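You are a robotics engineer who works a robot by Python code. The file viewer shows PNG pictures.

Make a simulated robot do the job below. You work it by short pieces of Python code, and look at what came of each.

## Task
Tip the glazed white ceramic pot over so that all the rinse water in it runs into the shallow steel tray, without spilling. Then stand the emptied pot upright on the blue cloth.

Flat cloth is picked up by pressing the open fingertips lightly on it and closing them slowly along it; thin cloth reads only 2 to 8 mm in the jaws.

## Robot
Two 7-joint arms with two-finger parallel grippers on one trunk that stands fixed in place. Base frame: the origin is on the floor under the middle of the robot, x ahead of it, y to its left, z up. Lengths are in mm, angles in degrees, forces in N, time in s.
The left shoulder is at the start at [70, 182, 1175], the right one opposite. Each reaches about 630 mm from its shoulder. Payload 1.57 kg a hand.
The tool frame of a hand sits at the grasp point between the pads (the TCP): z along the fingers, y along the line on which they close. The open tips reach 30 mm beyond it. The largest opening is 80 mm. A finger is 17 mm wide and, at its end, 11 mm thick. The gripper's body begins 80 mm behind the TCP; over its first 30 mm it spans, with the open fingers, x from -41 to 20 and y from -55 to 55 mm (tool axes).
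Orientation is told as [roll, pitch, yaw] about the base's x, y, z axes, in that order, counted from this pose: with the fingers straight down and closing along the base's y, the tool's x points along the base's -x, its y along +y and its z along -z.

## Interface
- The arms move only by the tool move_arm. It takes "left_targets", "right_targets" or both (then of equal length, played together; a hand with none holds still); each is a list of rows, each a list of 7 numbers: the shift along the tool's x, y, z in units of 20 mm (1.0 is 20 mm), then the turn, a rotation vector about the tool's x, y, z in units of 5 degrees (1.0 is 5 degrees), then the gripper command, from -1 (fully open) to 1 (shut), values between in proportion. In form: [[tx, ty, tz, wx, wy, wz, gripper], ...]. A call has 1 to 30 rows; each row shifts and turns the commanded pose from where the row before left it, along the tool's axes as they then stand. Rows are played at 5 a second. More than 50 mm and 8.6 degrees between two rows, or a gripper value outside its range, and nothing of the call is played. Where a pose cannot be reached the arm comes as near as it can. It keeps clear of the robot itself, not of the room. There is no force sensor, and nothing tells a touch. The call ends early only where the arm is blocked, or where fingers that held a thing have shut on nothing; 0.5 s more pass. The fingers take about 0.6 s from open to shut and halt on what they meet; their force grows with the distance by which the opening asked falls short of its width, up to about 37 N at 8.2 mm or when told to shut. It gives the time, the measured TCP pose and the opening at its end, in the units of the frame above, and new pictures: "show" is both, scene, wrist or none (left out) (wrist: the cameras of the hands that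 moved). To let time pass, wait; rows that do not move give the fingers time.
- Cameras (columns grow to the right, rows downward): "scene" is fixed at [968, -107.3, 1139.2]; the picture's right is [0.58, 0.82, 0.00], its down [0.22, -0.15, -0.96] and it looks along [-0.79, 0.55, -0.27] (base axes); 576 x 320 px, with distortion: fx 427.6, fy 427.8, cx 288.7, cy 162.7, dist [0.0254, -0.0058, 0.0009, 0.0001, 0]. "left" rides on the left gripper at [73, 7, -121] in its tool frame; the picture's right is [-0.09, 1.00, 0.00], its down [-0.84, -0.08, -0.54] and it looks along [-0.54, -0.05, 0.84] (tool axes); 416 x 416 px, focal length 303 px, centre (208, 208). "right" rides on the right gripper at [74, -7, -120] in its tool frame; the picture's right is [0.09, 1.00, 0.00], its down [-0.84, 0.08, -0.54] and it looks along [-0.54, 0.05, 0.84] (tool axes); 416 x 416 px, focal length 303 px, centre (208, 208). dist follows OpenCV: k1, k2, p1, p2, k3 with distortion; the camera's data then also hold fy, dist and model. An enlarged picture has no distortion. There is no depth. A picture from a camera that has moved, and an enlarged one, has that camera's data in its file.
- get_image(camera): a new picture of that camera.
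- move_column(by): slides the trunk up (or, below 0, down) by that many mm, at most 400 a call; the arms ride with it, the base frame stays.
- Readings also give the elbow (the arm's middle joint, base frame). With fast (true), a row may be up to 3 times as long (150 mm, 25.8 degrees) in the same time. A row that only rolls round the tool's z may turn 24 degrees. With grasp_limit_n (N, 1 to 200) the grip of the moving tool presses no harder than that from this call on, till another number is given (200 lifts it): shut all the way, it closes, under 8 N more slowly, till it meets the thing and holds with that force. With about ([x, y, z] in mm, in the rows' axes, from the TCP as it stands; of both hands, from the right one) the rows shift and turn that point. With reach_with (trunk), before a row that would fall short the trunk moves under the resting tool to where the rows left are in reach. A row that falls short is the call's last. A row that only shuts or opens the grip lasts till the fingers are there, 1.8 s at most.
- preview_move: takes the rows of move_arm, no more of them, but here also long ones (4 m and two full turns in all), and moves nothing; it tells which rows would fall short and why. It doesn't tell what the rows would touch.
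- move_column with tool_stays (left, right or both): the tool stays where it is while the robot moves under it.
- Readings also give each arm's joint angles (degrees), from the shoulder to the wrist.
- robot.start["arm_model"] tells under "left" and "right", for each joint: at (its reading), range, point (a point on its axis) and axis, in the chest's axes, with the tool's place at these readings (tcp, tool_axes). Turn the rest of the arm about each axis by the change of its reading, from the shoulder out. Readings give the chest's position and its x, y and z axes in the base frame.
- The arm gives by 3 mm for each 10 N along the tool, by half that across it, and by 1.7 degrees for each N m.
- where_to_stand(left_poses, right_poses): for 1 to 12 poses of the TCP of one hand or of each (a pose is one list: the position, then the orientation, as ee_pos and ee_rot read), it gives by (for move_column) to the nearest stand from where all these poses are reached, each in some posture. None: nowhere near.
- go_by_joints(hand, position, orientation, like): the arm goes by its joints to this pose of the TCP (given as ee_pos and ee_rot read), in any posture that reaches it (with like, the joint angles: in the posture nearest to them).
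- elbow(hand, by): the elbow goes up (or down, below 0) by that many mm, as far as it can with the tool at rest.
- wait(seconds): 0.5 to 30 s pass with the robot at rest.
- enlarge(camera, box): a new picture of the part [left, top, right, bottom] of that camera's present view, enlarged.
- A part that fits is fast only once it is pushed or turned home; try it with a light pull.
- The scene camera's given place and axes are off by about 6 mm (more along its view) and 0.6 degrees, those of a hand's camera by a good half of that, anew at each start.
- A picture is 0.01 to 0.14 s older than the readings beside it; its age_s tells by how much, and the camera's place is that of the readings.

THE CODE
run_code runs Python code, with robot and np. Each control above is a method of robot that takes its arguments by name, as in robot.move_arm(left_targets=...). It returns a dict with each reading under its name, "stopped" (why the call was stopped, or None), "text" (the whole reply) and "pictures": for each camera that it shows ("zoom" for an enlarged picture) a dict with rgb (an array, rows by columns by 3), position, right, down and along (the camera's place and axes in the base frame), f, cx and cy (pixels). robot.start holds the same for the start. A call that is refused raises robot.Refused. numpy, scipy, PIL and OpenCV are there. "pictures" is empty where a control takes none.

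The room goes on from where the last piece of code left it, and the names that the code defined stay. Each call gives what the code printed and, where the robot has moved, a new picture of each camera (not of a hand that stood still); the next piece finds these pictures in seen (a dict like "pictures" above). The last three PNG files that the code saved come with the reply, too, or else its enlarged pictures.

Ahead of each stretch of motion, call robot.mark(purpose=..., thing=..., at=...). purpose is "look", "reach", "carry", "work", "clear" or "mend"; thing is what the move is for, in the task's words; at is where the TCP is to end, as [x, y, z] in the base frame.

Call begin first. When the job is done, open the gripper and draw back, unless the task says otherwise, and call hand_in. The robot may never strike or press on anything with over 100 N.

Request:
begin()

```text
The code runs in /workdir/runs/start0.
t: 0.0
left_ee_pos: [241.5, 350.2, 1087.2]
left_ee_rot: [0.0, 0.0, 0.1]
left_opening: 80.1
left_joint angles: [27.8, 121.6, -16.3, 114.1, 121.1, -91.4, 12.5]
left_elbow: [40.0, 372.6, 1282.8]
right_ee_pos: [275.2, 46.7, 1045.8]
right_ee_rot: [-0.1, 0.0, -0.1]
right_opening: 79.9
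right_joint angles: [103.6, -0.6, -82.1, 96.2, -75.6, 96.0, -81.5]
right_elbow: [281.0, -156.0, 1229.9]
trunk travel left (down, up): [-812.0, 128.0]
chest position: [2.9, 1.8, 1175.0]
chest axes: [[1.0, 0.0004, -0.0017], [-0.0004, 1.0, -0.002], [0.0017, 0.002, 1.0]]
at 0 s; pictures: scene, right, left
```

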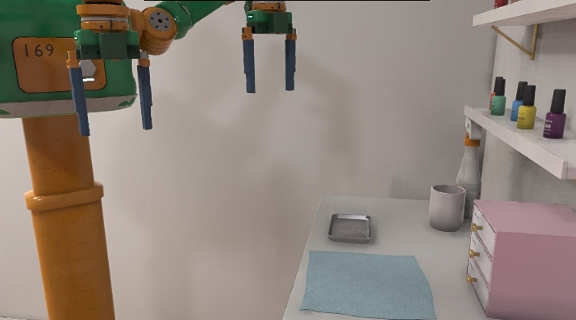

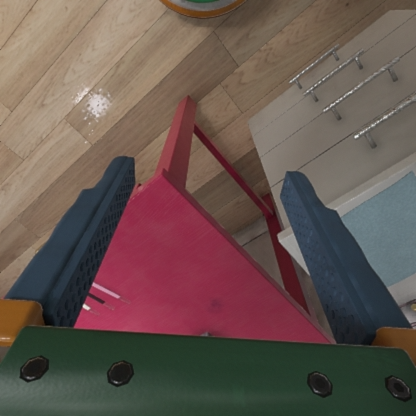

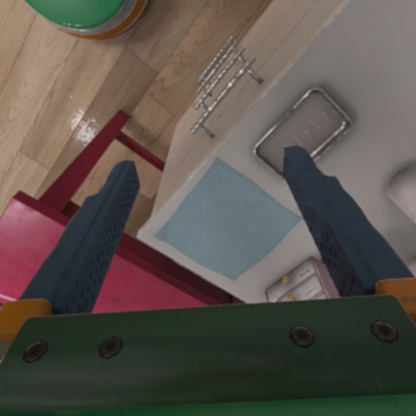

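```python
from PIL import Image
import cv2
print(robot.start.keys())
for k,v in robot.start['pictures'].items():
    print(k,{a:b for a,b in v.items() if a!='rgb'})
print(robot.start['arm_model'])
def save(p,name,s=1):
    im=Image.fromarray(np.asarray(p['rgb']).astype(np.uint8))
    if s!=1: im=im.resize((int(im.width*s),int(im.height*s)),Image.LANCZOS)
    im.save(name)
z1=robot.enlarge(camera='scene',box=[270,80,576,320])['pictures']['zoom']
z2=robot.enlarge(camera='scene',box=[400,160,496,256])['pictures']['zoom']
z3=robot.enlarge(camera='left',box=[130,40,416,326])['pictures']['zoom']
for z in (z1,z2,z3): print(z['rgb'].shape,{a:b for a,b in z.items() if a!='rgb'})
save(z1,'a.png',2);save(z2,'b.png',2);save(z3,'c.png',2)
```

```text
dict_keys(['stopped', 'text', 't', 'left_ee_pos', 'left_ee_rot', 'left_opening', 'left_joint angles', 'left_elbow', 'right_ee_pos', 'right_ee_rot', 'right_opening', 'right_joint angles', 'right_elbow', 'trunk travel left (down, up)', 'chest position', 'chest axes', 'pictures', 'arm_model'])
scene {'position': array([ 968. , -107.3, 1139.2]), 'right': array([0.5753, 0.818 , 0.    ]), 'down': array([ 0.22  , -0.1547, -0.9631]), 'along': array([-0.7878,  0.5541, -0.269 ]), 'f': 427.6, 'cx': 288.7, 'cy': 162.7, 'fy': 427.8, 'dist': array([ 0.0254, -0.0058,  0.0009,  0.0001,  0.    ]), 'model': 'radial', 'age_s': 0.041}
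right {'position': array([ 200.7,   39. , 1166. ]), 'right': array([-9.210e-02,  9.958e-01, -9.000e-04]), 'down': array([0.8371, 0.0779, 0.5415]), 'along': array([ 0.5393,  0.049 , -0.8406]), 'f': 303.0, 'cx': 208.0, 'cy': 208.0, 'age_s': 0.037}
left {'position': array([ 169. ,  355.8, 1208.2]), 'right': array([ 8.93e-02,  9.96e-01, -1.00e-04]), 'down': array([ 0.8363, -0.075 ,  0.5432]), 'along': array([ 0.541 , -0.0486, -0.8396]), 'f': 303.0, 'cx': 208.0, 'cy': 208.0, 'age_s': 0.028}
{'left': {'at': [27.81, 121.57, -16.29, 114.14, 121.13, -91.36, 12.48], 'range': [[-66.0, 170.0], [-23.0, 147.0], [-147.0, 147.0], [2.0, 144.0], [-164.0, 164.0], [-115.0, 115.0], [-172.0, 172.0]], 'point': [[68.0, 127.4, 0.2], [68.0, 179.7, 0.3], [51.9, 235.4, 30.7], [36.0, 368.8, 107.1], [102.7, 373.7, 120.5], [236.6, 344.3, 124.3], [236.8, 344.5, 69.3]], 'axis': [[0.0, -1.0, -0.002], [0.8837, -0.0009, 0.468], [0.245, -0.851, -0.4644], [0.1347, 0.5043, -0.853], [-0.9764, 0.2144, -0.0275], [-0.2143, -0.9767, -0.0052], [-0.0047, -0.0042, 1.0]], 'slides': [False, False, False, False, False, False, False], 'tcp': [237.6, 345.2, -85.7], 'tool_axes': [[-1.0, -0.0019, -0.0047], [-0.0019, 1.0, 0.0042], [0.0047, 0.0042, -1.0]]}, 'right': {'at': [103.6, -0.63, -82.11, 96.16, -75.62, 95.97, -81.54], 'range': [[-66.0, 170.0], [-23.0, 147.0], [-147.0, 147.0], [2.0, 144.0], [-164.0, 164.0], [-115.0, 115.0], [-172.0, 172.0]], 'point': [[68.0, -132.2, -0.3], [68.0, -184.4, -0.5], [131.6, -183.7, 15.1], [279.2, -159.9, 54.2], [291.2, -93.9, 66.7], [271.1, 40.9, 81.3], [271.2, 41.1, 26.3]], 'axis': [[0.0, -1.0, -0.002], [0.2367, 0.002, -0.9716], [0.9715, 0.0106, 0.2367], [-0.233, -0.1393, 0.9624], [-0.1471, 0.9834, 0.1067], [-0.989, -0.1476, -0.0029], [0.0024, 0.003, -1.0]], 'slides': [False, False, False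, False, False, False, False], 'tcp': [271.6, 41.6, -128.7], 'tool_axes': [[-1.0, -0.0005, -0.0024], [-0.0005, 1.0, 0.003], [0.0024, 0.003, -1.0]]}}
(320, 576, 3) {'position': array([ 968. , -107.3, 1139.2]), 'right': array([0.5753, 0.818 , 0.    ]), 'down': array([ 0.22  , -0.1547, -0.9631]), 'along': array([-0.7878,  0.5541, -0.269 ]), 'f': 572.0, 'cx': 186.2, 'cy': 110.5, 'age_s': 0.041}
(320, 576, 3) {'position': array([ 968. , -107.3, 1139.2]), 'right': array([0.5753, 0.818 , 0.    ]), 'down': array([ 0.22  , -0.1547, -0.9631]), 'along': array([-0.7878,  0.5541, -0.269 ]), 'f': 1430.4, 'cx': -242.4, 'cy': 9.1, 'age_s': 0.041}
(416, 416, 3) {'position': array([ 169. ,  355.8, 1208.2]), 'right': array([ 8.93e-02,  9.96e-01, -1.00e-04]), 'down': array([ 0.8363, -0.075 ,  0.5432]), 'along': array([ 0.541 , -0.0486, -0.8396]), 'f': 440.8, 'cx': 113.5, 'cy': 244.4, 'age_s': 0.028}
at 0 s; pictures: a.png, b.png, c.png
```

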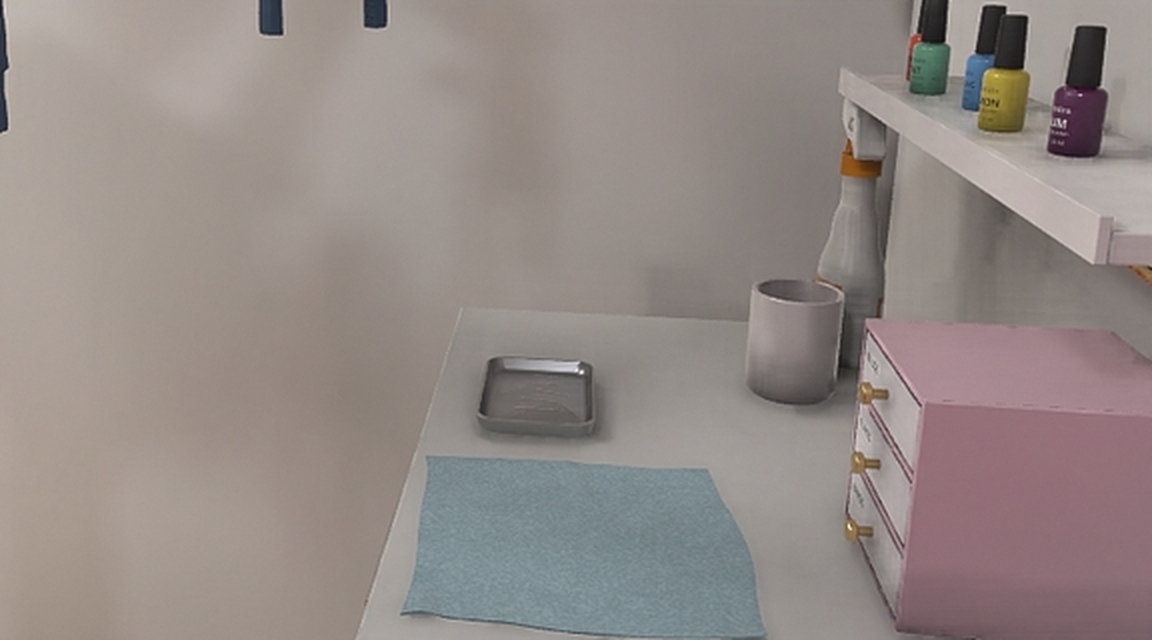

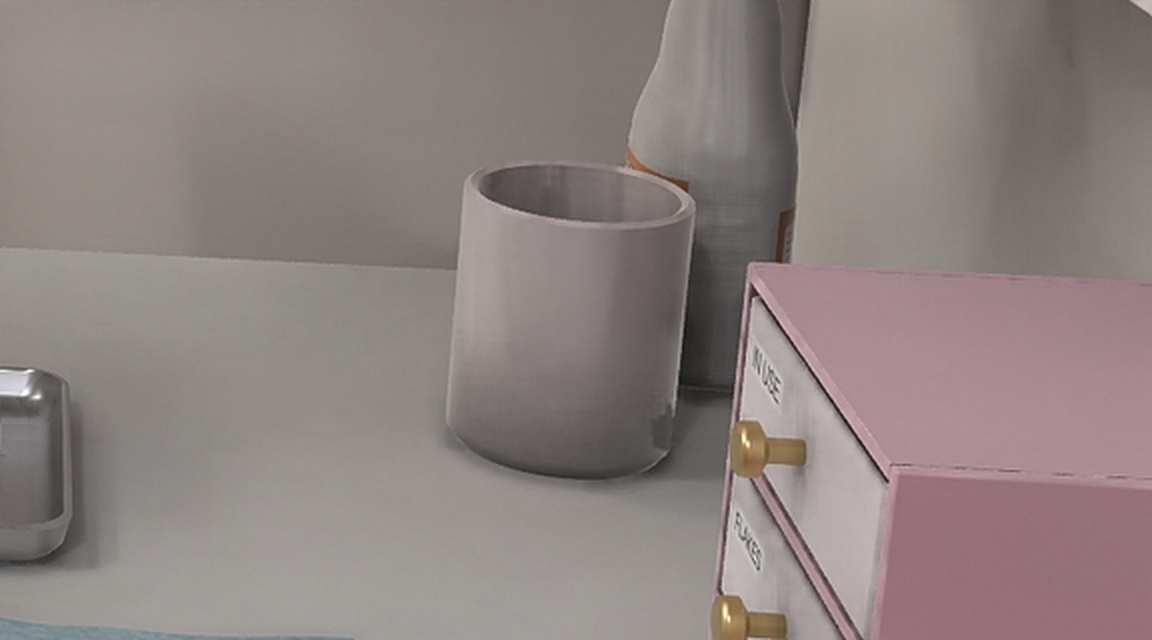

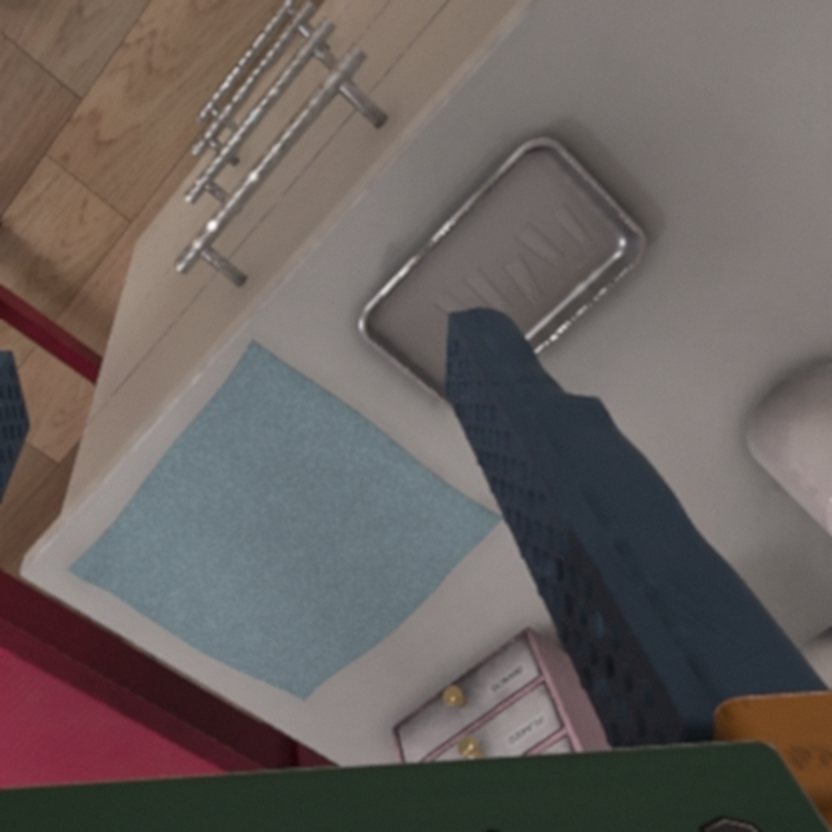

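```python
def ray(p,u,v,s=1):
    u=(u+0.5)/s-0.5; v=(v+0.5)/s-0.5
    x=(u-p['cx'])/p['f']; y=(v-p['cy'])/p.get('fy',p['f'])
    if 'dist' in p:
        q=cv2.undistortPoints(np.array([[[x,y]]],float),np.eye(3),p['dist'])[0,0]; x,y=q
    d=p['along']+x*p['right']+y*p['down']
    return np.array(p['position'],float),d/np.linalg.norm(d)
def tri(*rays):
    A=np.zeros((3,3));b=np.zeros(3)
    for o,d in rays:
        M=np.eye(3)-np.outer(d,d);A+=M;b+=M@o
    P=np.linalg.solve(A,b)
    return P,[np.linalg.norm(np.cross(P-o,d)) for o,d in rays]
def onz(r,z):
    o,d=r; return o+d*(z-o[2])/d[2]
def proj(p,P,s=1):
    q=np.atleast_2d(P)-p['position']
    x=q@p['right']/(q@p['along']);y=q@p['down']/(q@p['along'])
    if 'dist' in p:
        k=p['dist'];r2=x*x+y*y;f=1+k[0]*r2+k[1]*r2*r2
        x,y=x*f+2*k[2]*x*y+k[3]*(r2+2*x*x),y*f+k[2]*(r2+2*y*y)+2*k[3]*x*y
    return np.stack([(x*p['f']+p['cx']+.5)*s-.5,(y*p.get('fy',p['f'])+p['cy']+.5)*s-.5],-1)
np.set_printoptions(precision=1,suppress=True)
for a,b in [((427,456),(252,340)),((708,469),(502,518)),((401,613),(71,570)),((767,637),(305,699)),((866,394),(453,696)),((866,320),(529,629))]:
    print(tri(ray(z1,*a,2),ray(z3,*b,2)))
z4=robot.enlarge(camera='scene',box=[302,200,398,254])['pictures']['zoom']
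z5=robot.enlarge(camera='left',box=[240,70,370,200])['pictures']['zoom']
z6=robot.enlarge(camera='left',box=[316,150,416,280])['pictures']['zoom']
save(z4,'a.png',2);save(z5,'b.png',2);save(z6,'c.png',2)
```

```text
(array([369.7, 355.8, 749.8]), [np.float64(4.898612786343826), np.float64(4.898612786343864)])
(array([504.2, 503.7, 751.2]), [np.float64(4.4169635791574215), np.float64(4.416963579157577)])
(array([517.2, 224.9, 753.9]), [np.float64(3.415665242776039), np.float64(3.4156652427761944)])
(array([650.8, 372.2, 754.3]), [np.float64(3.988403939334832), np.float64(3.988403939334956)])
(array([605.7, 479.1, 834.3]), [np.float64(32.08236951853042), np.float64(32.08236951853038)])
(array([559.1, 527.8, 847.2]), [np.float64(47.12495778182395), np.float64(47.12495778182394)])
at 0 s; pictures: a.png, b.png, c.png
```

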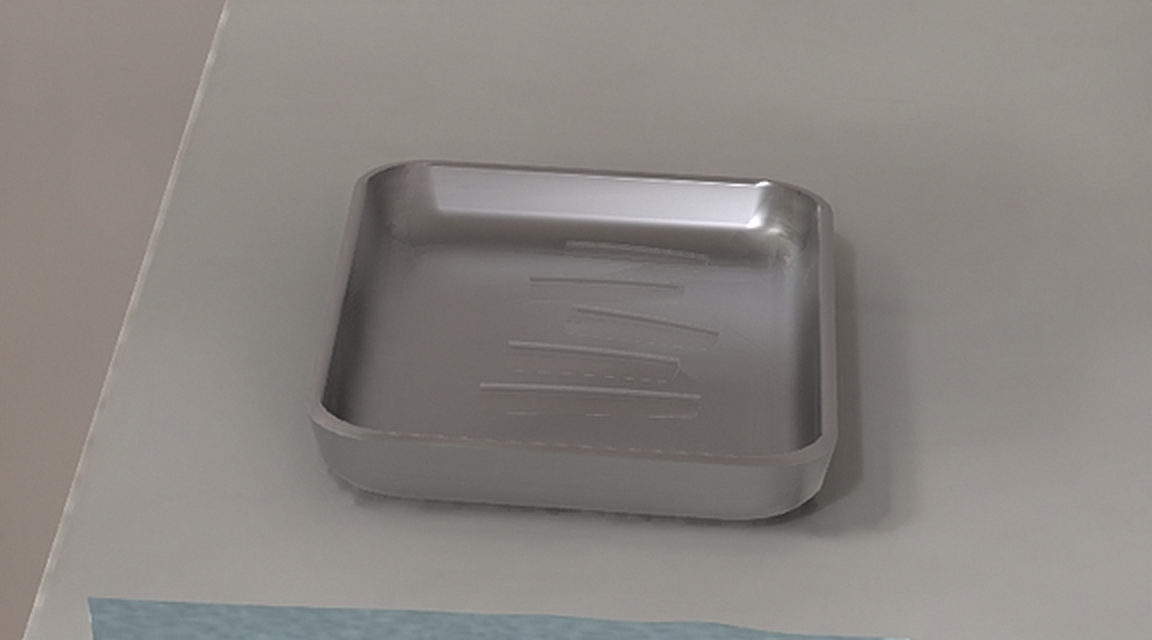

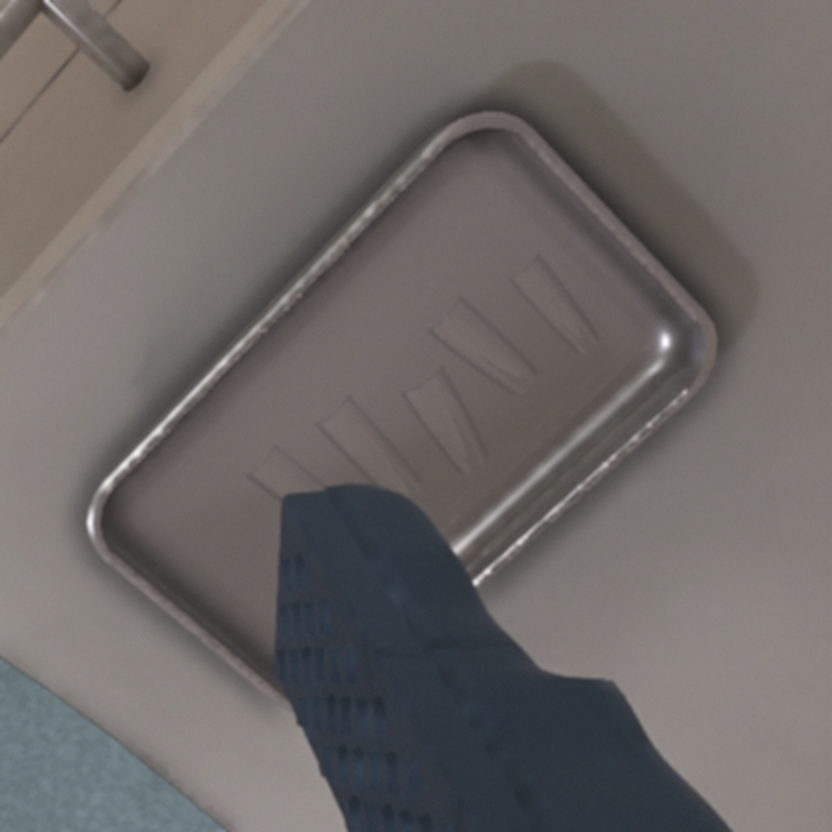

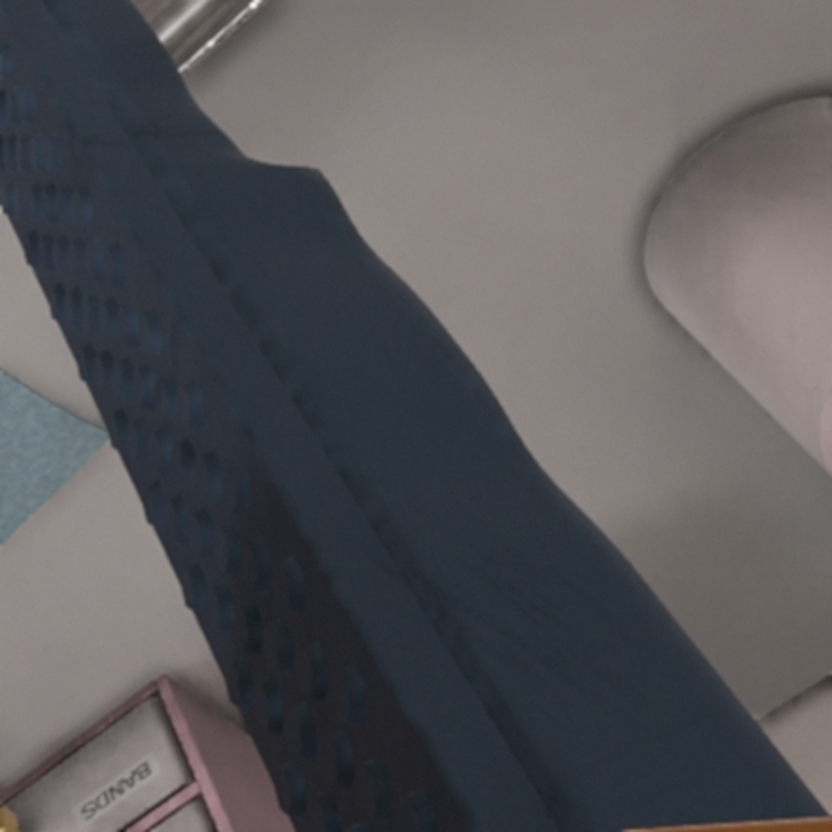

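```python
from scipy.optimize import least_squares
ZT=750
print('pot base pts scene',[onz(ray(z2,*a,2),ZT) for a in [(447,425),(480,456),(530,474),(580,479),(630,475),(665,457),(674,440)]])
print('pot base pts left',[onz(ray(z6,*a,2),ZT) for a in [(648,280),(645,240),(665,185),(720,130),(780,103),(825,96)]])
for z in (830,840,850):
    pts=np.array([onz(ray(z2,*a,2),z) for a in [(463,185),(695,208),(565,159),(600,229),(500,210),(660,226),(500,163),(640,170)]])
    r=least_squares(lambda c:np.linalg.norm(pts[:,:2]-c[:2],axis=1)-c[2],[*pts[:,:2].mean(0),40]);print(z,r.x,r.fun)
print('tray rim')
for a,b in [((315,420),(88,525)),((380,166),(495,112)),((822,192),(716,345))]:
    print(tri(ray(z4,*a,2),ray(z5,*b,2)))
print([onz(ray(z4,*a,2),766) for a in [(305,432),(360,155),(833,180),(838,470)]])
print([onz(ray(z5,*a,2),766) for a in [(65,525),(495,88),(738,345)]])
print('counter',[onz(ray(z1,*a,2),ZT) for a in [(463,308),(357,638),(750,321)]], [onz(ray(z3,*a,2),ZT) for a in [(22,575),(525,10),(340,765)]])
print('box',[onz(ray(z1,*a,2),ZT) for a in [(845,525),(897,632),(1152,640)]],[onz(ray(z3,*a,2),ZT) for a in [(529,629),(395,728)]])
print('bottle',[onz(ray(z2,*a,2),ZT) for a in [(705,392)]])
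z7=robot.enlarge(camera='scene',box=[400,0,576,200])['pictures']['zoom']
save(z7,'a.png',2)
save(robot.start['pictures']['scene'],'b.png',2)
```

```text
pot base pts scene [array([422. , 658.5, 750. ]), array([444.1, 646.5, 750. ]), array([462.2, 648. , 750. ]), array([473.8, 657.9, 750. ]), array([481.2, 673.7, 750. ]), array([479.4, 695.3, 750. ]), array([473. , 709.8, 750. ])]
pot base pts left [array([462.5, 643.8, 750. ]), array([449.6, 640.1, 750. ]), array([433.1, 641.5, 750. ]), array([417.9, 652. , 750. ]), array([411.4, 665.5, 750. ]), array([410.4, 676.6, 750. ])]
830 [438.8 694.   35.9] [ 0.8 -0.3 -0.1 -0.   0.3 -0.4 -1.3  1.1]
840 [455.9 668.1  34.8] [ 0.7 -0.3 -0.1 -0.   0.3 -0.4 -1.3  1.1]
850 [473.  642.2  33.6] [ 0.7 -0.3 -0.1 -0.   0.3 -0.4 -1.3  1.1]
tray rim
(array([360.5, 413.3, 762.8]), [np.float64(3.32517925819474), np.float64(3.3251792581946327)])
(array([273.3, 503.7, 758.5]), [np.float64(3.236702501312174), np.float64(3.2367025013123136)])
(array([332. , 562.9, 757.5]), [np.float64(5.010271118592552), np.float64(5.010271118592785)])
[array([368.3, 408.5, 766. ]), array([280.1, 496.5, 766. ]), array([341.4, 562. , 766. ]), array([430.6, 471.7, 766. ])]
[array([356.6, 404.5, 766. ]), array([264.8, 497.8, 766. ]), array([326.2, 559.4, 766. ])]
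counter [array([141.5, 583.6, 750. ]), array([518.5, 198.2, 750. ]), array([329.2, 786.7, 750. ])] [array([519.3, 188. , 750. ]), array([216. , 488.3, 750. ]), array([725.8, 393.5, 750. ])]
box [array([602.9, 523.9, 750. ]), array([686. , 445.8, 750. ]), array([770.4, 553.3, 750. ])] [array([597.1, 526.1, 750. ]), array([688. , 435.4, 750. ])]
bottle [array([455.3, 754.6, 750. ])]
at 0 s; pictures: a.png, b.png
```

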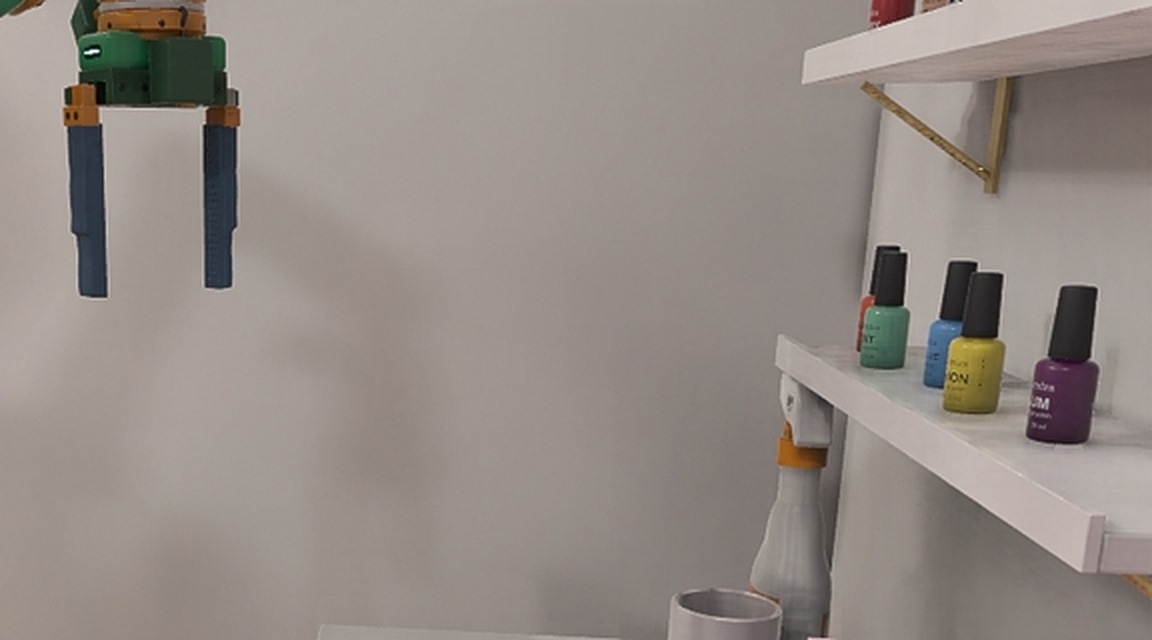

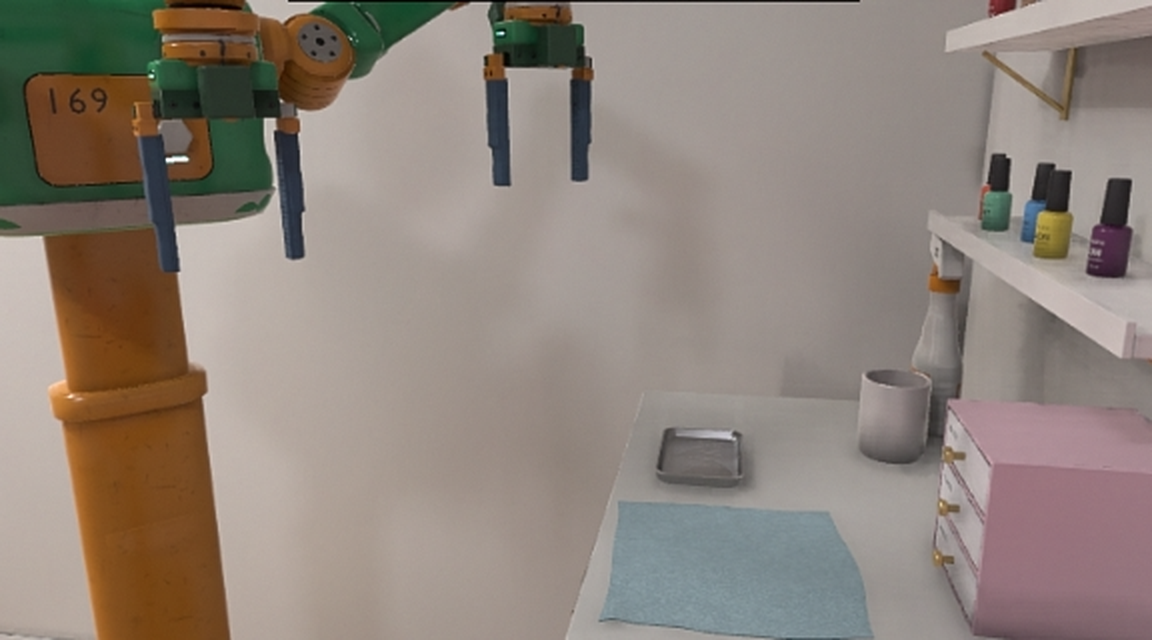

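```python
from scipy.spatial.transform import Rotation as Rot
S=robot.start; P0=S['pictures']
print('red corner',tri(ray(P0['right'],163,172),ray(P0['left'],18,192)))
print('red foot',tri(ray(P0['right'],191,96),ray(P0['left'],123,111)))
print('counter corner',tri(ray(P0['right'],278,237),ray(P0['left'],138,237)))
R0=np.diag([-1.,1,-1])
def rpy2R(r): return Rot.from_euler('xyz',r,degrees=True).as_matrix()@R0
def R2rpy(R): return Rot.from_matrix(R@R0).as_euler('xyz',degrees=True)
M=S['arm_model']['left']
def fk(q,chest=None,axes=None):
    chest=np.array(S['chest position'] if chest is None else chest,float); C=np.array(S['chest axes'] if axes is None else axes).T
    R=np.eye(3);t=np.zeros(3);pts=[]
    for i in range(7):
        p=np.array(M['point'][i]);a=np.array(M['axis'][i]);a=a/np.linalg.norm(a)
        pts.append(C@(R@p+t)+chest)
        Ri=Rot.from_rotvec(a*np.radians(q[i]-M['at'][i])).as_matrix()
        t=t+R@(p-Ri@p);R=R@Ri
    return C@(R@np.array(M['tcp'])+t)+chest, C@R@np.array(M['tool_axes']).T, np.array(pts)
q0=np.array(S['left_joint angles'])
print(fk(q0))
print(fk(np.array([0,0,0,2,0,0,0.])))
def Rside(yaw,pitch,roll=0):
    y,p=np.radians([yaw,pitch])
    z=np.array([np.cos(y)*np.cos(p),np.sin(y)*np.cos(p),-np.sin(p)])
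    x=np.array([np.cos(y)*np.sin(p),np.sin(y)*np.sin(p),np.cos(p)])
    return np.stack([x,np.cross(z,x),z],1)@Rot.from_euler('z',roll,degrees=True).as_matrix()
lo,hi=np.array(M['range']).T
def ik(p,R,qi,dz,w=0.02):
    ch=np.array(S['chest position'])+[0,0,dz]
    def f(q):
        pp,RR,_=fk(q,ch)
        return np.r_[pp-p,Rot.from_matrix(RR@R.T).as_rotvec()*200,w*(q-qi)]
    r=least_squares(f,np.clip(qi,lo+1,hi-1),bounds=(lo,hi))
    return r.x,np.linalg.norm(r.fun[:6]),fk(r.x,ch)[2]
pot=np.array([446,677,750.])
for pitch in (5,10,15,20):
  for back in (0,10):
    R=Rside(52.5,pitch); p=pot+[0,0,48]-back*R[:,2]
    r=robot.where_to_stand(left_poses=[[*map(float,p),*map(float,R2rpy(R))]])
    print(pitch,back,r['text'])
```

```text
red corner (array([414.8, -12.8, 731.4]), [np.float64(3.321868492936963), np.float64(3.321868492936912)])
red foot (array([459.5,  -0.2,  21.3]), [np.float64(0.22880363928646366), np.float64(0.22880363928630582)])
counter corner (array([516.6, 190. , 750.8]), [np.float64(0.8855167959400077), np.float64(0.8855167959400887)])
(array([ 240.1,  347.3, 1088.3]), array([[-1., -0.,  0.],
       [-0.,  1.,  0.],
       [-0.,  0., -1.]]), array([[  70.8,  129.2, 1174.8],
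       [  70.8,  181.5, 1174.8],
       [  54.7,  237.3, 1205.2],
       [  38.9,  370.8, 1281.4],
       [ 105.6,  375.8, 1294.7],
       [ 239.6,  346.6, 1298.3],
       [ 239.6,  346.7, 1243.3]]))
(array([ 85.3, 181.6, 544.3]), array([[-1., -0.,  0.],
       [-0.,  1.,  0.],
       [-0.,  0., -1.]]), array([[  70.8,  129.2, 1174.8],
       [  70.8,  181.5, 1174.8],
       [  70.8,  181.6, 1109.4],
       [  93.2,  181.6,  956.5],
       [  73.1,  181.6,  891.3],
       [  78. ,  181.6,  754.2],
       [  79.8,  181.6,  699.2]]))
5 0 by: None
5 10 by: None
10 0 by: None
10 10 by: None
15 0 by: None
15 10 by: None
20 0 by: None
20 10 by: None
at 0 s; pictures: scene
```

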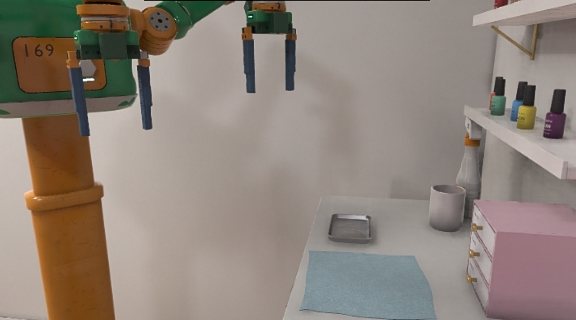

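```python
def wts(p,R): return robot.where_to_stand(left_poses=[[*map(float,p),*map(float,R2rpy(R))]])['by']
for roll in (0,180):
  for pitch in (0,10,20):
    out=[]
    for back in (10,15,20,25,30,40,60,100):
        R=Rside(52.5,pitch,roll); p=pot+[0,0,48]-back*R[:,2]
        out.append((back,wts(p,R)))
    print(roll,pitch,out)
for pitch in (5,10,15):
  for dz in (-260,-300,-340):
    R=Rside(52.5,pitch); p=pot+[0,0,48]-5*R[:,2]
    print(pitch,dz,ik(p,R,np.array([80,50,0,20,0,0,0.]),dz,0.002)[:2],ik(p,R,np.array([80,50,0,20,90,0,90.]),dz,0.002)[:2])
```

```text
code5:8: UserWarning: Gimbal lock detected. Setting third angle to zero since it is not possible to uniquely determine all angles.
  out.append((back,wts(p,R)))
0 0 [(10, None), (15, -400.0), (20, -400.0), (25, -400.0), (30, -400.0), (40, -400.0), (60, -400.0), (100, -300.0)]
0 10 [(10, None), (15, None), (20, -300.0), (25, -300.0), (30, -300.0), (40, -300.0), (60, -300.0), (100, -200.0)]
0 20 [(10, None), (15, None), (20, None), (25, -300.0), (30, -300.0), (40, -300.0), (60, -300.0), (100, -200.0)]
180 0 [(10, None), (15, -400.0), (20, -400.0), (25, -400.0), (30, -400.0), (40, -400.0), (60, -400.0), (100, -300.0)]
180 10 [(10, None), (15, None), (20, -300.0), (25, -300.0), (30, -300.0), (40, -300.0), (60, -300.0), (100, -200.0)]
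180 20 [(10, None), (15, None), (20, None), (25, -300.0), (30, -300.0), (40, -300.0), (60, -300.0), (100, -200.0)]
5 -260 (array([ 55.2,  61.7, -50.6,  26.8, -35.7, -14.2, -66.7]), np.float64(0.0004829299097914712)) (array([ 48.1,  55.8, -13.9,  26.7, 142.4,   9.7,  84.2]), np.float64(0.0014115485257465417))
5 -300 (array([ 61.6,  69.3, -59.6,  38.3,  -9.2, -19.2, -87.8]), np.float64(0.0005097366828514324)) (array([ 75.4,  51.6,  44.5,   2. , 122. ,  -2.7,  25. ]), np.float64(9.233069738785774))
5 -340 (array([  85.6,   53.9,  -76.4,    2. ,   71.9,   -3. , -172. ]), np.float64(12.9466621908119)) (array([ 84.7,  52.4,  38.7,   2. , 164. ,   3.8, -18.5]), np.float64(12.95264898660967))
10 -260 (array([ 63.2,  65.2, -67. ,  29.8,  -3.7, -14.9, -87.7]), np.float64(0.0006504874423145005)) (array([70.6, 51.6,  6.1,  2. , 96.4, -0.4, 92.9]), np.float64(3.281318832758511))
10 -300 (array([  80.7,   53.7,  -77.1,    2. , -100.4,    5. ,    4.8]), np.float64(8.988724444358246)) (array([ 79.6,  52.4,  20.1,   2. ,  -3.9,  -5.9, 172. ]), np.float64(8.978941302358525))
10 -340 (array([  90.3,   54. ,  -76.6,    2. , -105.5,   11.2,    2. ]), np.float64(10.722592849962803)) (array([ 89.4,  52.4,  40.3,   2. , 146.3,  11.8,  -6.2]), np.float64(10.722091736531805))
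15 -260 (array([ 76.1,  53.2, -83.6,   2. , -89.4,   6.7,   4. ]), np.float64(2.3448778208607446)) (array([ 75.1,  51.5,  44.5,   2. , 155.5,   7.7,  -8.3]), np.float64(2.344628907287328))
15 -300 (array([ 85.2,  53.9, -81.5,   2. , -96.6,  12.8,   2. ]), np.float64(6.162556860750042)) (array([ 85.6,  52. ,  95.8,   2. , -84.5, -12.7, 172. ]), np.float64(6.151234833479433))
15 -340 (array([  94.6,   53.9,  -83.8,    2. , -101.1,   18.6,    1.3]), np.float64(6.114370705956898)) (array([ 93.6,  52.3,  41.4,   2. , 139.5,  19.2,  -3.9]), np.float64(6.113713629240615))
at 0 s; pictures: scene
```

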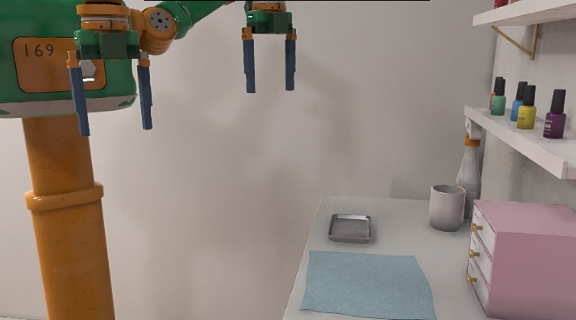

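```python
import warnings; warnings.filterwarnings('ignore')
def rows_from(p,R,poses):
    rows=[]
    for pp,RR,g in poses:
        rows.append([*map(float,R.T@(pp-p)/20),*map(float,np.degrees(Rot.from_matrix(R.T@RR).as_rotvec())/5),float(g)]);p,R=pp,RR
    return rows
p0=np.array(S['left_ee_pos']);Rs=rpy2R(S['left_ee_rot'])
R=Rside(52.5,10)
poses=[(pot+[0,0,348]-b*R[:,2],R,-1) for b in (200,100,60,40,30,25,20,15,10,5,0,-5)]
r=robot.preview_move(left_targets=rows_from(p0,Rs,poses));print(r['text']);print(r.keys())
def swivel(pts):
    s,e,w=pts[1],pts[3],pts[5];n=(w-s)/np.linalg.norm(w-s)
    up=np.array([0,0,1.])-n*n[2];up/=np.linalg.norm(up);left=np.cross(up,n)
    return np.degrees(np.arctan2((e-s)@left,(e-s)@up))
print('start swivel',swivel(fk(q0)[2]))
def iks(p,R,sw,dz,n=25):
    ch=np.array(S['chest position'])+[0,0,dz];out=[];rng=np.random.default_rng(0)
    def f(q):
        pp,RR,pts=fk(q,ch)
        return np.r_[pp-p,Rot.from_matrix(RR@R.T).as_rotvec()*200,(swivel(pts)-sw+180)%360-180]
    for k in range(n):
        r=least_squares(f,rng.uniform(lo+5,hi-5),bounds=(lo,hi),max_nfev=40)
        if r.cost<0.1 and not any(np.abs(r.x-o).max()<3 for o in out): out.append(r.x)
    return out
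A=np.array([1,1,0])/2**.5;B=np.array([-1,1,0])/2**.5;Z=np.array([0,0,1.])
for sw in (0,30,60,90,120,150,180):
    print(sw,iks(573*A+120*B+840*Z,Rside(45,10),sw,-290,10))
```

```text
left hand would fall short: row 11, 12 (row 11: joint 1 at its end (1 is at the shoulder); short by 4.0 mm and 0.0 degrees; another posture of the arm reaches the last pose; with reach_with the robot looks for a place from which the rows are in reach)
dict_keys(['stopped', 'text', 'left hand would fall short', 'pictures'])
start swivel 74.5138807163466
0 []
30 [array([  9.7, 140.6, -54.6, 138.1,  -7.8, -61.1, -28.4])]
60 [array([ 44. , 126.9, -66.7, 138.1,   0.5, -59.2, -61.6])]
90 [array([ 92. , 121.9, -93.9, 138.1,   8.7, -61.5, -94.7])]
120 [array([ -43. ,   50.1,   62.1,  138.1,   13.9,  -67.3, -126. ]), array([ 137. ,  129.9, -117.8,  138.1,   13.9,  -67.3, -126. ])]
150 [array([ -11.8,   35.3,   53.7,  138.1,   15.1,  -74.7, -155.5]), array([ 168.2,  144.7, -126.3,  138.1,   15.1,  -74.7, -155.5])]
180 []
at 0 s; pictures: scene
```

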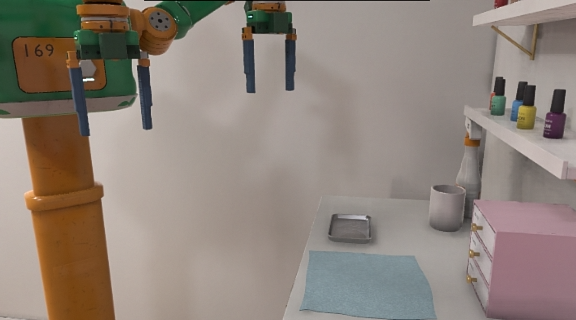

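```python
z8=robot.enlarge(camera='scene',box=[40,0,320,150])['pictures']['zoom'];save(z8,'a.png',2)
pr=np.array(S['right_ee_pos'])
for h in (80,110,155,210): print(h,proj(z8,[pr+[0,-55,h],pr+[0,0,h],pr+[0,55,h]],2))
DZ=-280
Rg=Rside(52.5,14);pg=pot+[0,0,48]-10*Rg[:,2]
for sw in (120,135,150):
    print('sw',sw)
    for name,p,R in [('pre',pg-130*Rg[:,2],Rg),('grasp',pg,Rg),('tray',573*A+70*B+835*Z,Rside(45,14)),('cloth',608*A-103*B+800*Z,Rside(23,14))]:
        sols=iks(p,R,sw,DZ,8)
        print(name,[(s,fk(s,np.array(S['chest position'])+[0,0,DZ])[2][3]) for s in sols])
```

```text
80 [[ 91.8 217. ]
 [262.  215. ]
 [416.6 213.2]]
110 [[ 79.2 125. ]
 [252.2 127.5]
 [409.2 129.8]]
155 [[ 59.6 -17.7]
 [237.   -8.1]
 [397.6   0.6]]
210 [[  34.6 -200.4]
 [ 217.6 -181.2]
 [ 383.  -163.9]]
sw 120
pre [(array([ -23.4,   62.9,   43.8,  108.4,   11.7,  -62.6, -126.1]), array([ 51.6, 383.1, 809.9])), (array([ 156.5,  117.1, -136.2,  108.5,   11.7,  -62.6, -126. ]), array([ 51.6, 383.1, 809.9]))]
grasp [(array([  51.5,   65.1,  -27.3,   39.6,   17. ,  -25. , -135.9]), array([162.5, 375.3, 847.4])), (array([  51.4,   65.1,  -27.3,   39.6, -163. ,   25.1,   44.1]), array([162.4, 375.3, 847.3]))]
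tray [(array([ -25.8,   58.4,   40.8,  138.5,    8.6,  -81.9, -121.5]), array([ 41.8, 375.3, 795.8])), (array([ 154.2,  121.5, -139.1,  138.5,    8.7,  -81.9, -121.5]), array([ 41.8, 375.3, 795.8]))]
cloth [(array([  24. ,   57.1,  -17.6,  114.2,    3.5,  -63.7, -121.4]), array([140.8, 361.3, 790. ]))]
sw 135
pre [(array([  -8.4,   54.1,   40.2,  108.4,    9.6,  -65. , -139.8]), array([ 70.7, 367.1, 777.5]))]
grasp [(array([  48.1,   60.5,  -10.1,   39.6,   13.5,  -26.4, -147.6]), array([168.1, 369.7, 837.1]))]
tray [(array([ -11.7,   47.8,   36. ,  138.5,    6.3,  -83.8, -135.9]), array([ 60.6, 352.1, 757. ])), (array([ 168.2,  132.2, -143.9,  138.5,    6.3,  -83.8, -135.9]), array([ 60.6, 352.1, 757. ]))]
cloth [(array([  20.1,   45.2,   -5.7,  114.2,    2.3,  -64.4, -135.8]), array([145.1, 335. , 756.6]))]
sw 150
pre [(array([   3.4,   45.2,   40.6,  108.4,    7. ,  -66.8, -153.5]), array([ 96.1, 346.8, 752.6]))]
grasp [(array([  47.6,   55.6,    4.5,   39.6,    9.6,  -27.5, -158.9]), array([175.9, 362.8, 829.2]))]
tray [(array([  -1.1,   36.7,   35.3,  138.5,    3.5,  -85. , -150.3]), array([ 85.8, 322.6, 727.3]))]
cloth [(array([  19.8,   33.1,    3.4,  114.2,    1. ,  -64.8, -150.2]), array([153.5, 301.9, 730.9]))]
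at 0 s; pictures: a.png
```

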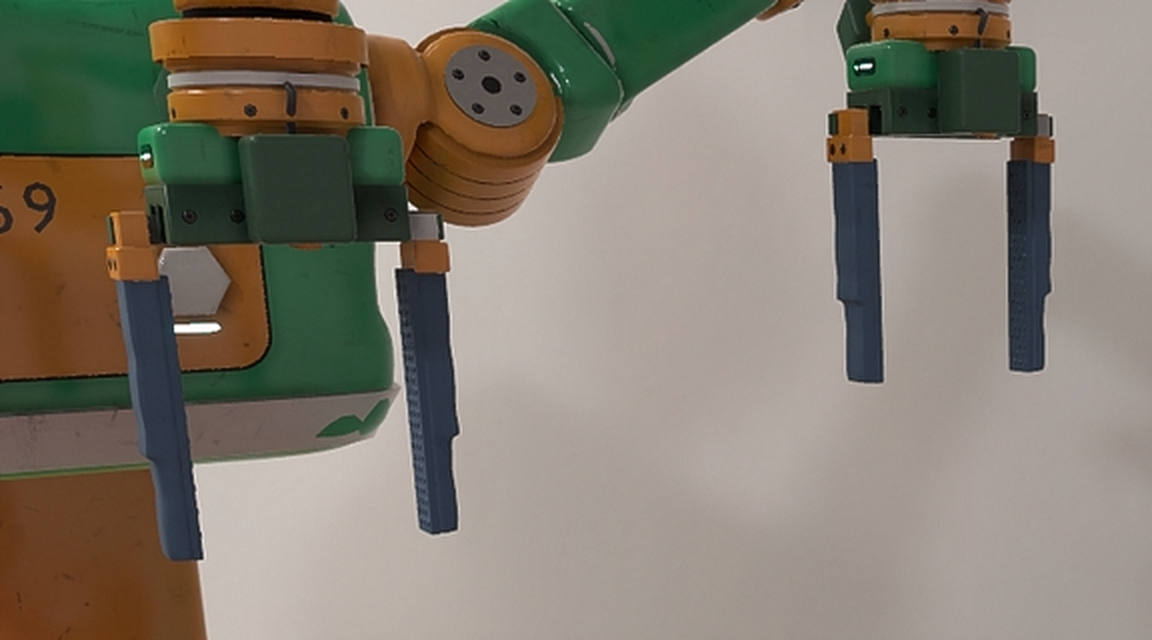

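```python
qpre=np.array([-23.4,62.9,43.8,108.4,11.7,-62.6,-126.1])
for s in np.linspace(0,1,7):
    p,R,pts=fk(q0+(qpre-q0)*s);print(p,round(p@A),pts[3])
ppre=pg-130*Rg[:,2]
robot.mark(purpose='reach',thing='glazed white ceramic pot',at=[float(x) for x in pg])
r=robot.go_by_joints(hand='left',position=[float(x) for x in ppre-DZ*Z],orientation=[float(x) for x in R2rpy(Rg)],like=[float(x) for x in qpre])
print(r['text'])
```

```text
[ 240.1  347.3 1088.3] 415 [  38.9  370.8 1281.4]
[ 301.9  369.5 1077.3] 475 [  65.7  385.1 1256.7]
[ 359.6  387.1 1076.4] 528 [  84.   394.8 1225.2]
[ 402.8  411.2 1083.7] 576 [  92.   399.5 1189.6]
[ 422.1  450.8 1094.8] 617 [  89.   399.2 1153.1]
[ 410.3  506.5 1104.7] 648 [  75.1  393.7 1118.8]
[ 363.1  569.6 1112. ] 659 [  51.6  383.  1089.9]
t: 3.2
left_ee_pos: [363.9, 568.9, 1111.9]
left_ee_rot: [0.2, 75.7, -127.5]
left_opening: 80.1
left_joint angles: [-23.8, 62.4, 44.5, 109.6, 11.8, -63.2, -126.4]
left_elbow: [48.0, 381.7, 1091.4]
right_ee_pos: [275.2, 46.2, 1045.7]
right_ee_rot: [-0.1, 0.0, 0.0]
right_opening: 79.9
right_joint angles: [103.7, -0.5, -82.4, 96.4, -75.5, 95.7, -81.6]
right_elbow: [283.0, -158.3, 1232.4]
trunk travel left (down, up): [-812.0, 128.0]
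chest position: [0.5, 3.3, 1175.4]
chest axes: [[1.0, 0.0, -0.0018], [0.0, 1.0, -0.0024], [0.0018, 0.0024, 1.0]]
at 3 s; pictures: scene, left
```

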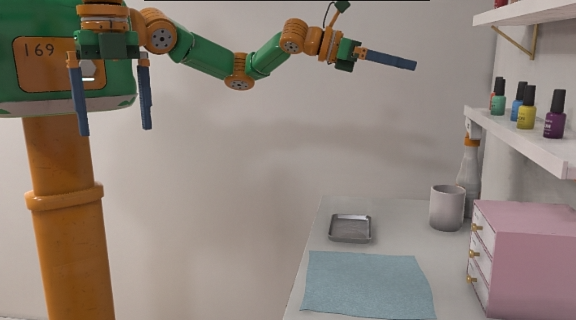

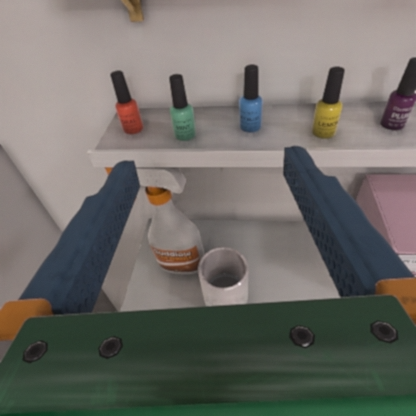

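```python
L1=seen['left']
y1=robot.enlarge(camera='left',box=[186,236,262,312])['pictures']['zoom'];save(y1,'a.png',2)
y2=robot.enlarge(camera='scene',box=[270,0,430,90])['pictures']['zoom'];save(y2,'b.png',2)
save(L1,'c.png',2)
print('shelf corner',tri(ray(L1,88,151),ray(z7,779,336,2)))
```

```text
shelf corner (array([369.5, 832.3, 997.3]), [np.float64(2.572266762076599), np.float64(2.572266762076278)])
at 3 s; pictures: a.png, b.png, c.png
```

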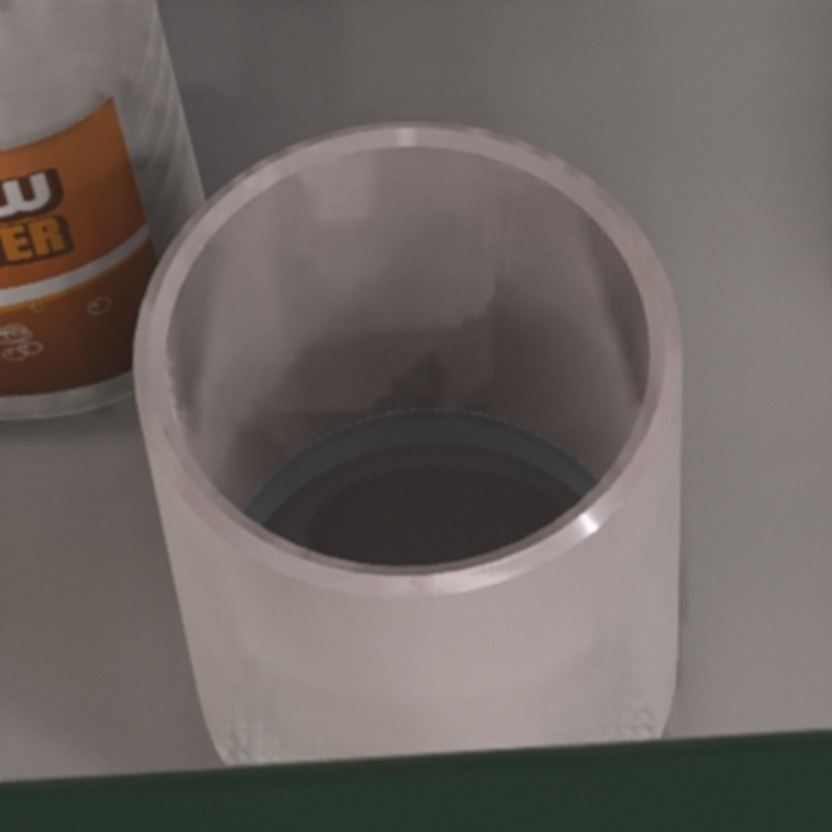

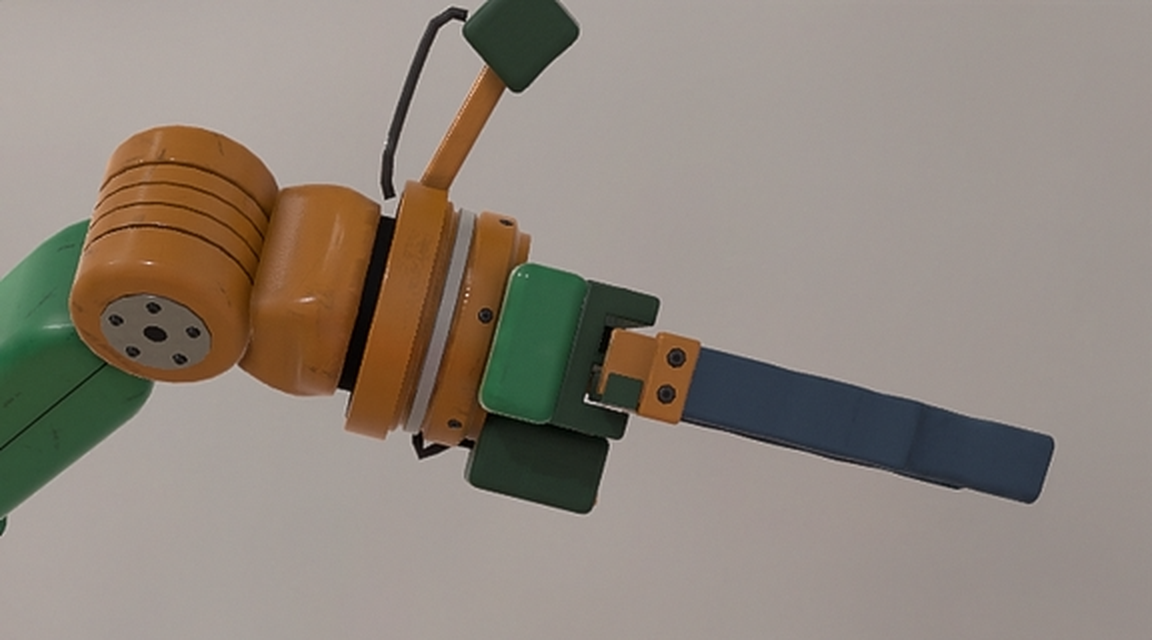

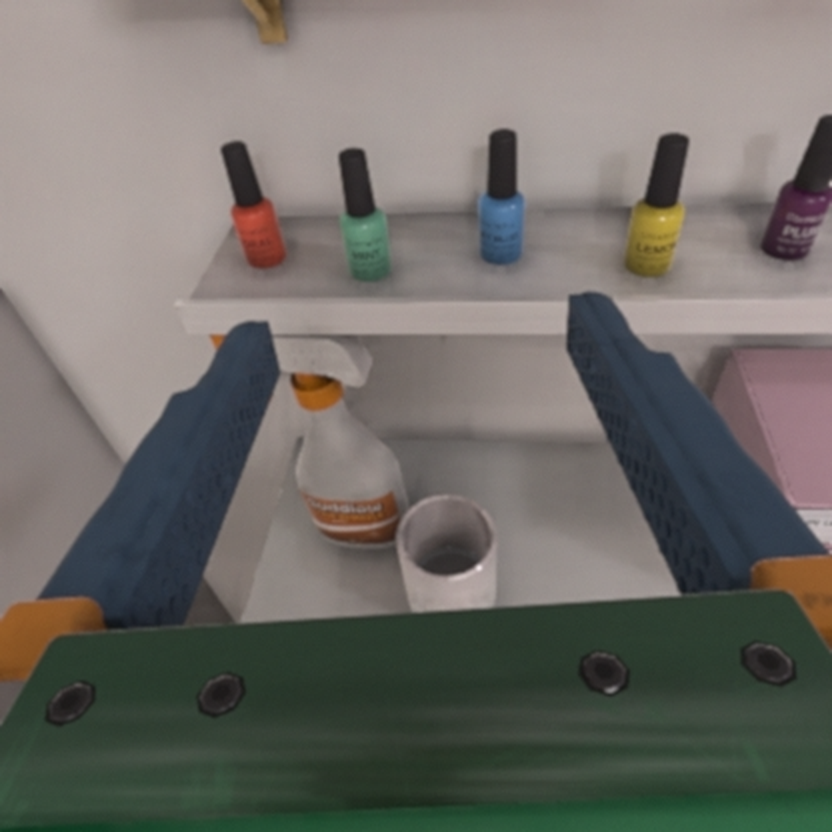

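```python
rim1=[(134,370),(160,265),(215,192),(300,140),(410,121),(520,143),(610,197),(665,275),(683,350)]
rim0=[(463,185),(695,208),(565,159),(600,229),(500,210),(660,226),(500,163),(640,170)]
def circ(p,pts,z,s=2):
    P=np.array([onz(ray(p,*a,s),z) for a in pts])
    r=least_squares(lambda c:np.linalg.norm(P[:,:2]-c[:2],axis=1)-c[2],[446,677,35]);return r.x,np.abs(r.fun).max().round(1)
in1=[(166,350),(200,250),(290,172),(405,147),(520,170),(610,240),(650,350),(610,475),(520,545),(410,566),(300,545),(210,475)]
for z in (830,835,840): print(z,circ(y1,rim1,z),circ(y1,in1,z),circ(z2,rim0,z))
for z in (760,765,770,775): print('water',z,circ(y1,[(245,510),(320,438),(425,408),(520,428),(597,483)],z), onz(ray(y1,425,408,2),z))
print('bottle front',onz(ray(y1,30,417,2),750),onz(ray(y1,130,397,2),750))
r=robot.move_column(by=DZ);print(r['text'])
```

```text
830 (array([447.2, 679.8,  36.3]), np.float64(0.4)) (array([447.3, 679.6,  32.2]), np.float64(0.5)) (array([438.8, 694. ,  35.9]), np.float64(1.3))
835 (array([445.4, 677.2,  35.9]), np.float64(0.4)) (array([445.5, 677.1,  31.7]), np.float64(0.5)) (array([447.4, 681. ,  35.4]), np.float64(1.3))
840 (array([443.6, 674.7,  35.4]), np.float64(0.4)) (array([443.7, 674.6,  31.3]), np.float64(0.5)) (array([455.9, 668.1,  34.8]), np.float64(1.3))
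water 760 (array([447.4, 680.6,  31.2]), np.float64(0.2)) [467.7 704.6 760. ]
water 765 (array([445.9, 678.5,  30.9]), np.float64(0.2)) [466.  702.2 765. ]
water 770 (array([444.3, 676.3,  30.6]), np.float64(0.2)) [464.2 699.8 770. ]
water 775 (array([442.8, 674.2,  30.2]), np.float64(0.2)) [462.4 697.4 775. ]
bottle front [423.3 750.4 750. ] [437.5 742.5 750. ]
t: 7.1
left_ee_pos: [362.9, 568.0, 833.3]
left_ee_rot: [0.1, 75.9, -127.6]
left_opening: 80.1
left_joint angles: [-23.9, 62.9, 44.7, 109.7, 12.2, -63.6, -126.4]
left_elbow: [49.6, 385.5, 807.0]
right_ee_pos: [273.6, 45.8, 766.6]
right_ee_rot: [-0.1, 0.0, -0.1]
right_opening: 79.9
right_joint angles: [103.8, -0.7, -81.9, 95.8, -75.4, 96.2, -81.7]
right_elbow: [281.3, -156.0, 949.3]
trunk travel left (down, up): [-532.0, 408.0]
chest position: [1.4, 1.9, 893.3]
chest axes: [[1.0, 0.0, -0.0018], [0.0, 1.0, -0.0023], [0.0018, 0.0023, 1.0]]
at 7 s; pictures: scene, right, left
```

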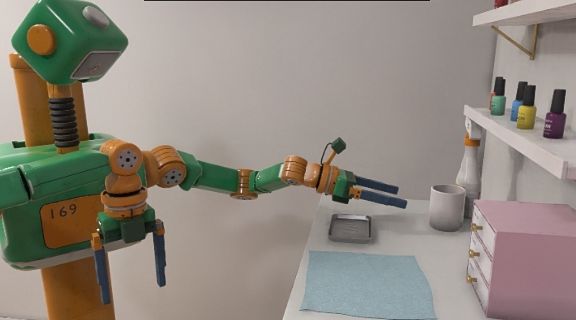

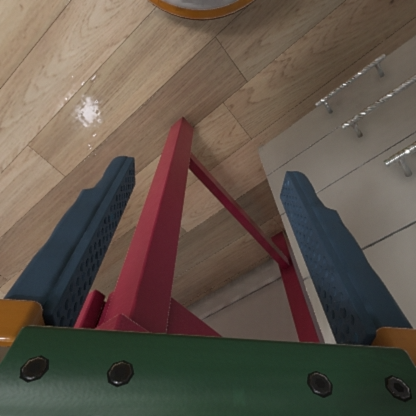

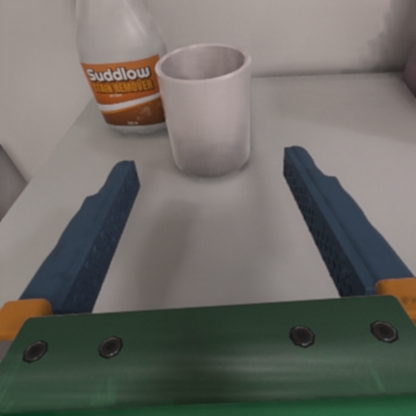

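```python
L2=seen['left'];st=r
y3=robot.enlarge(camera='left',box=[125,30,285,190])['pictures']['zoom'];save(y3,'a.png',2)
y4=robot.enlarge(camera='left',box=[100,135,170,205])['pictures']['zoom'];save(y4,'b.png',2)
y5=robot.enlarge(camera='left',box=[260,125,330,195])['pictures']['zoom'];save(y5,'c.png',2)
```

```text
at 7 s; pictures: a.png, b.png, c.png
```

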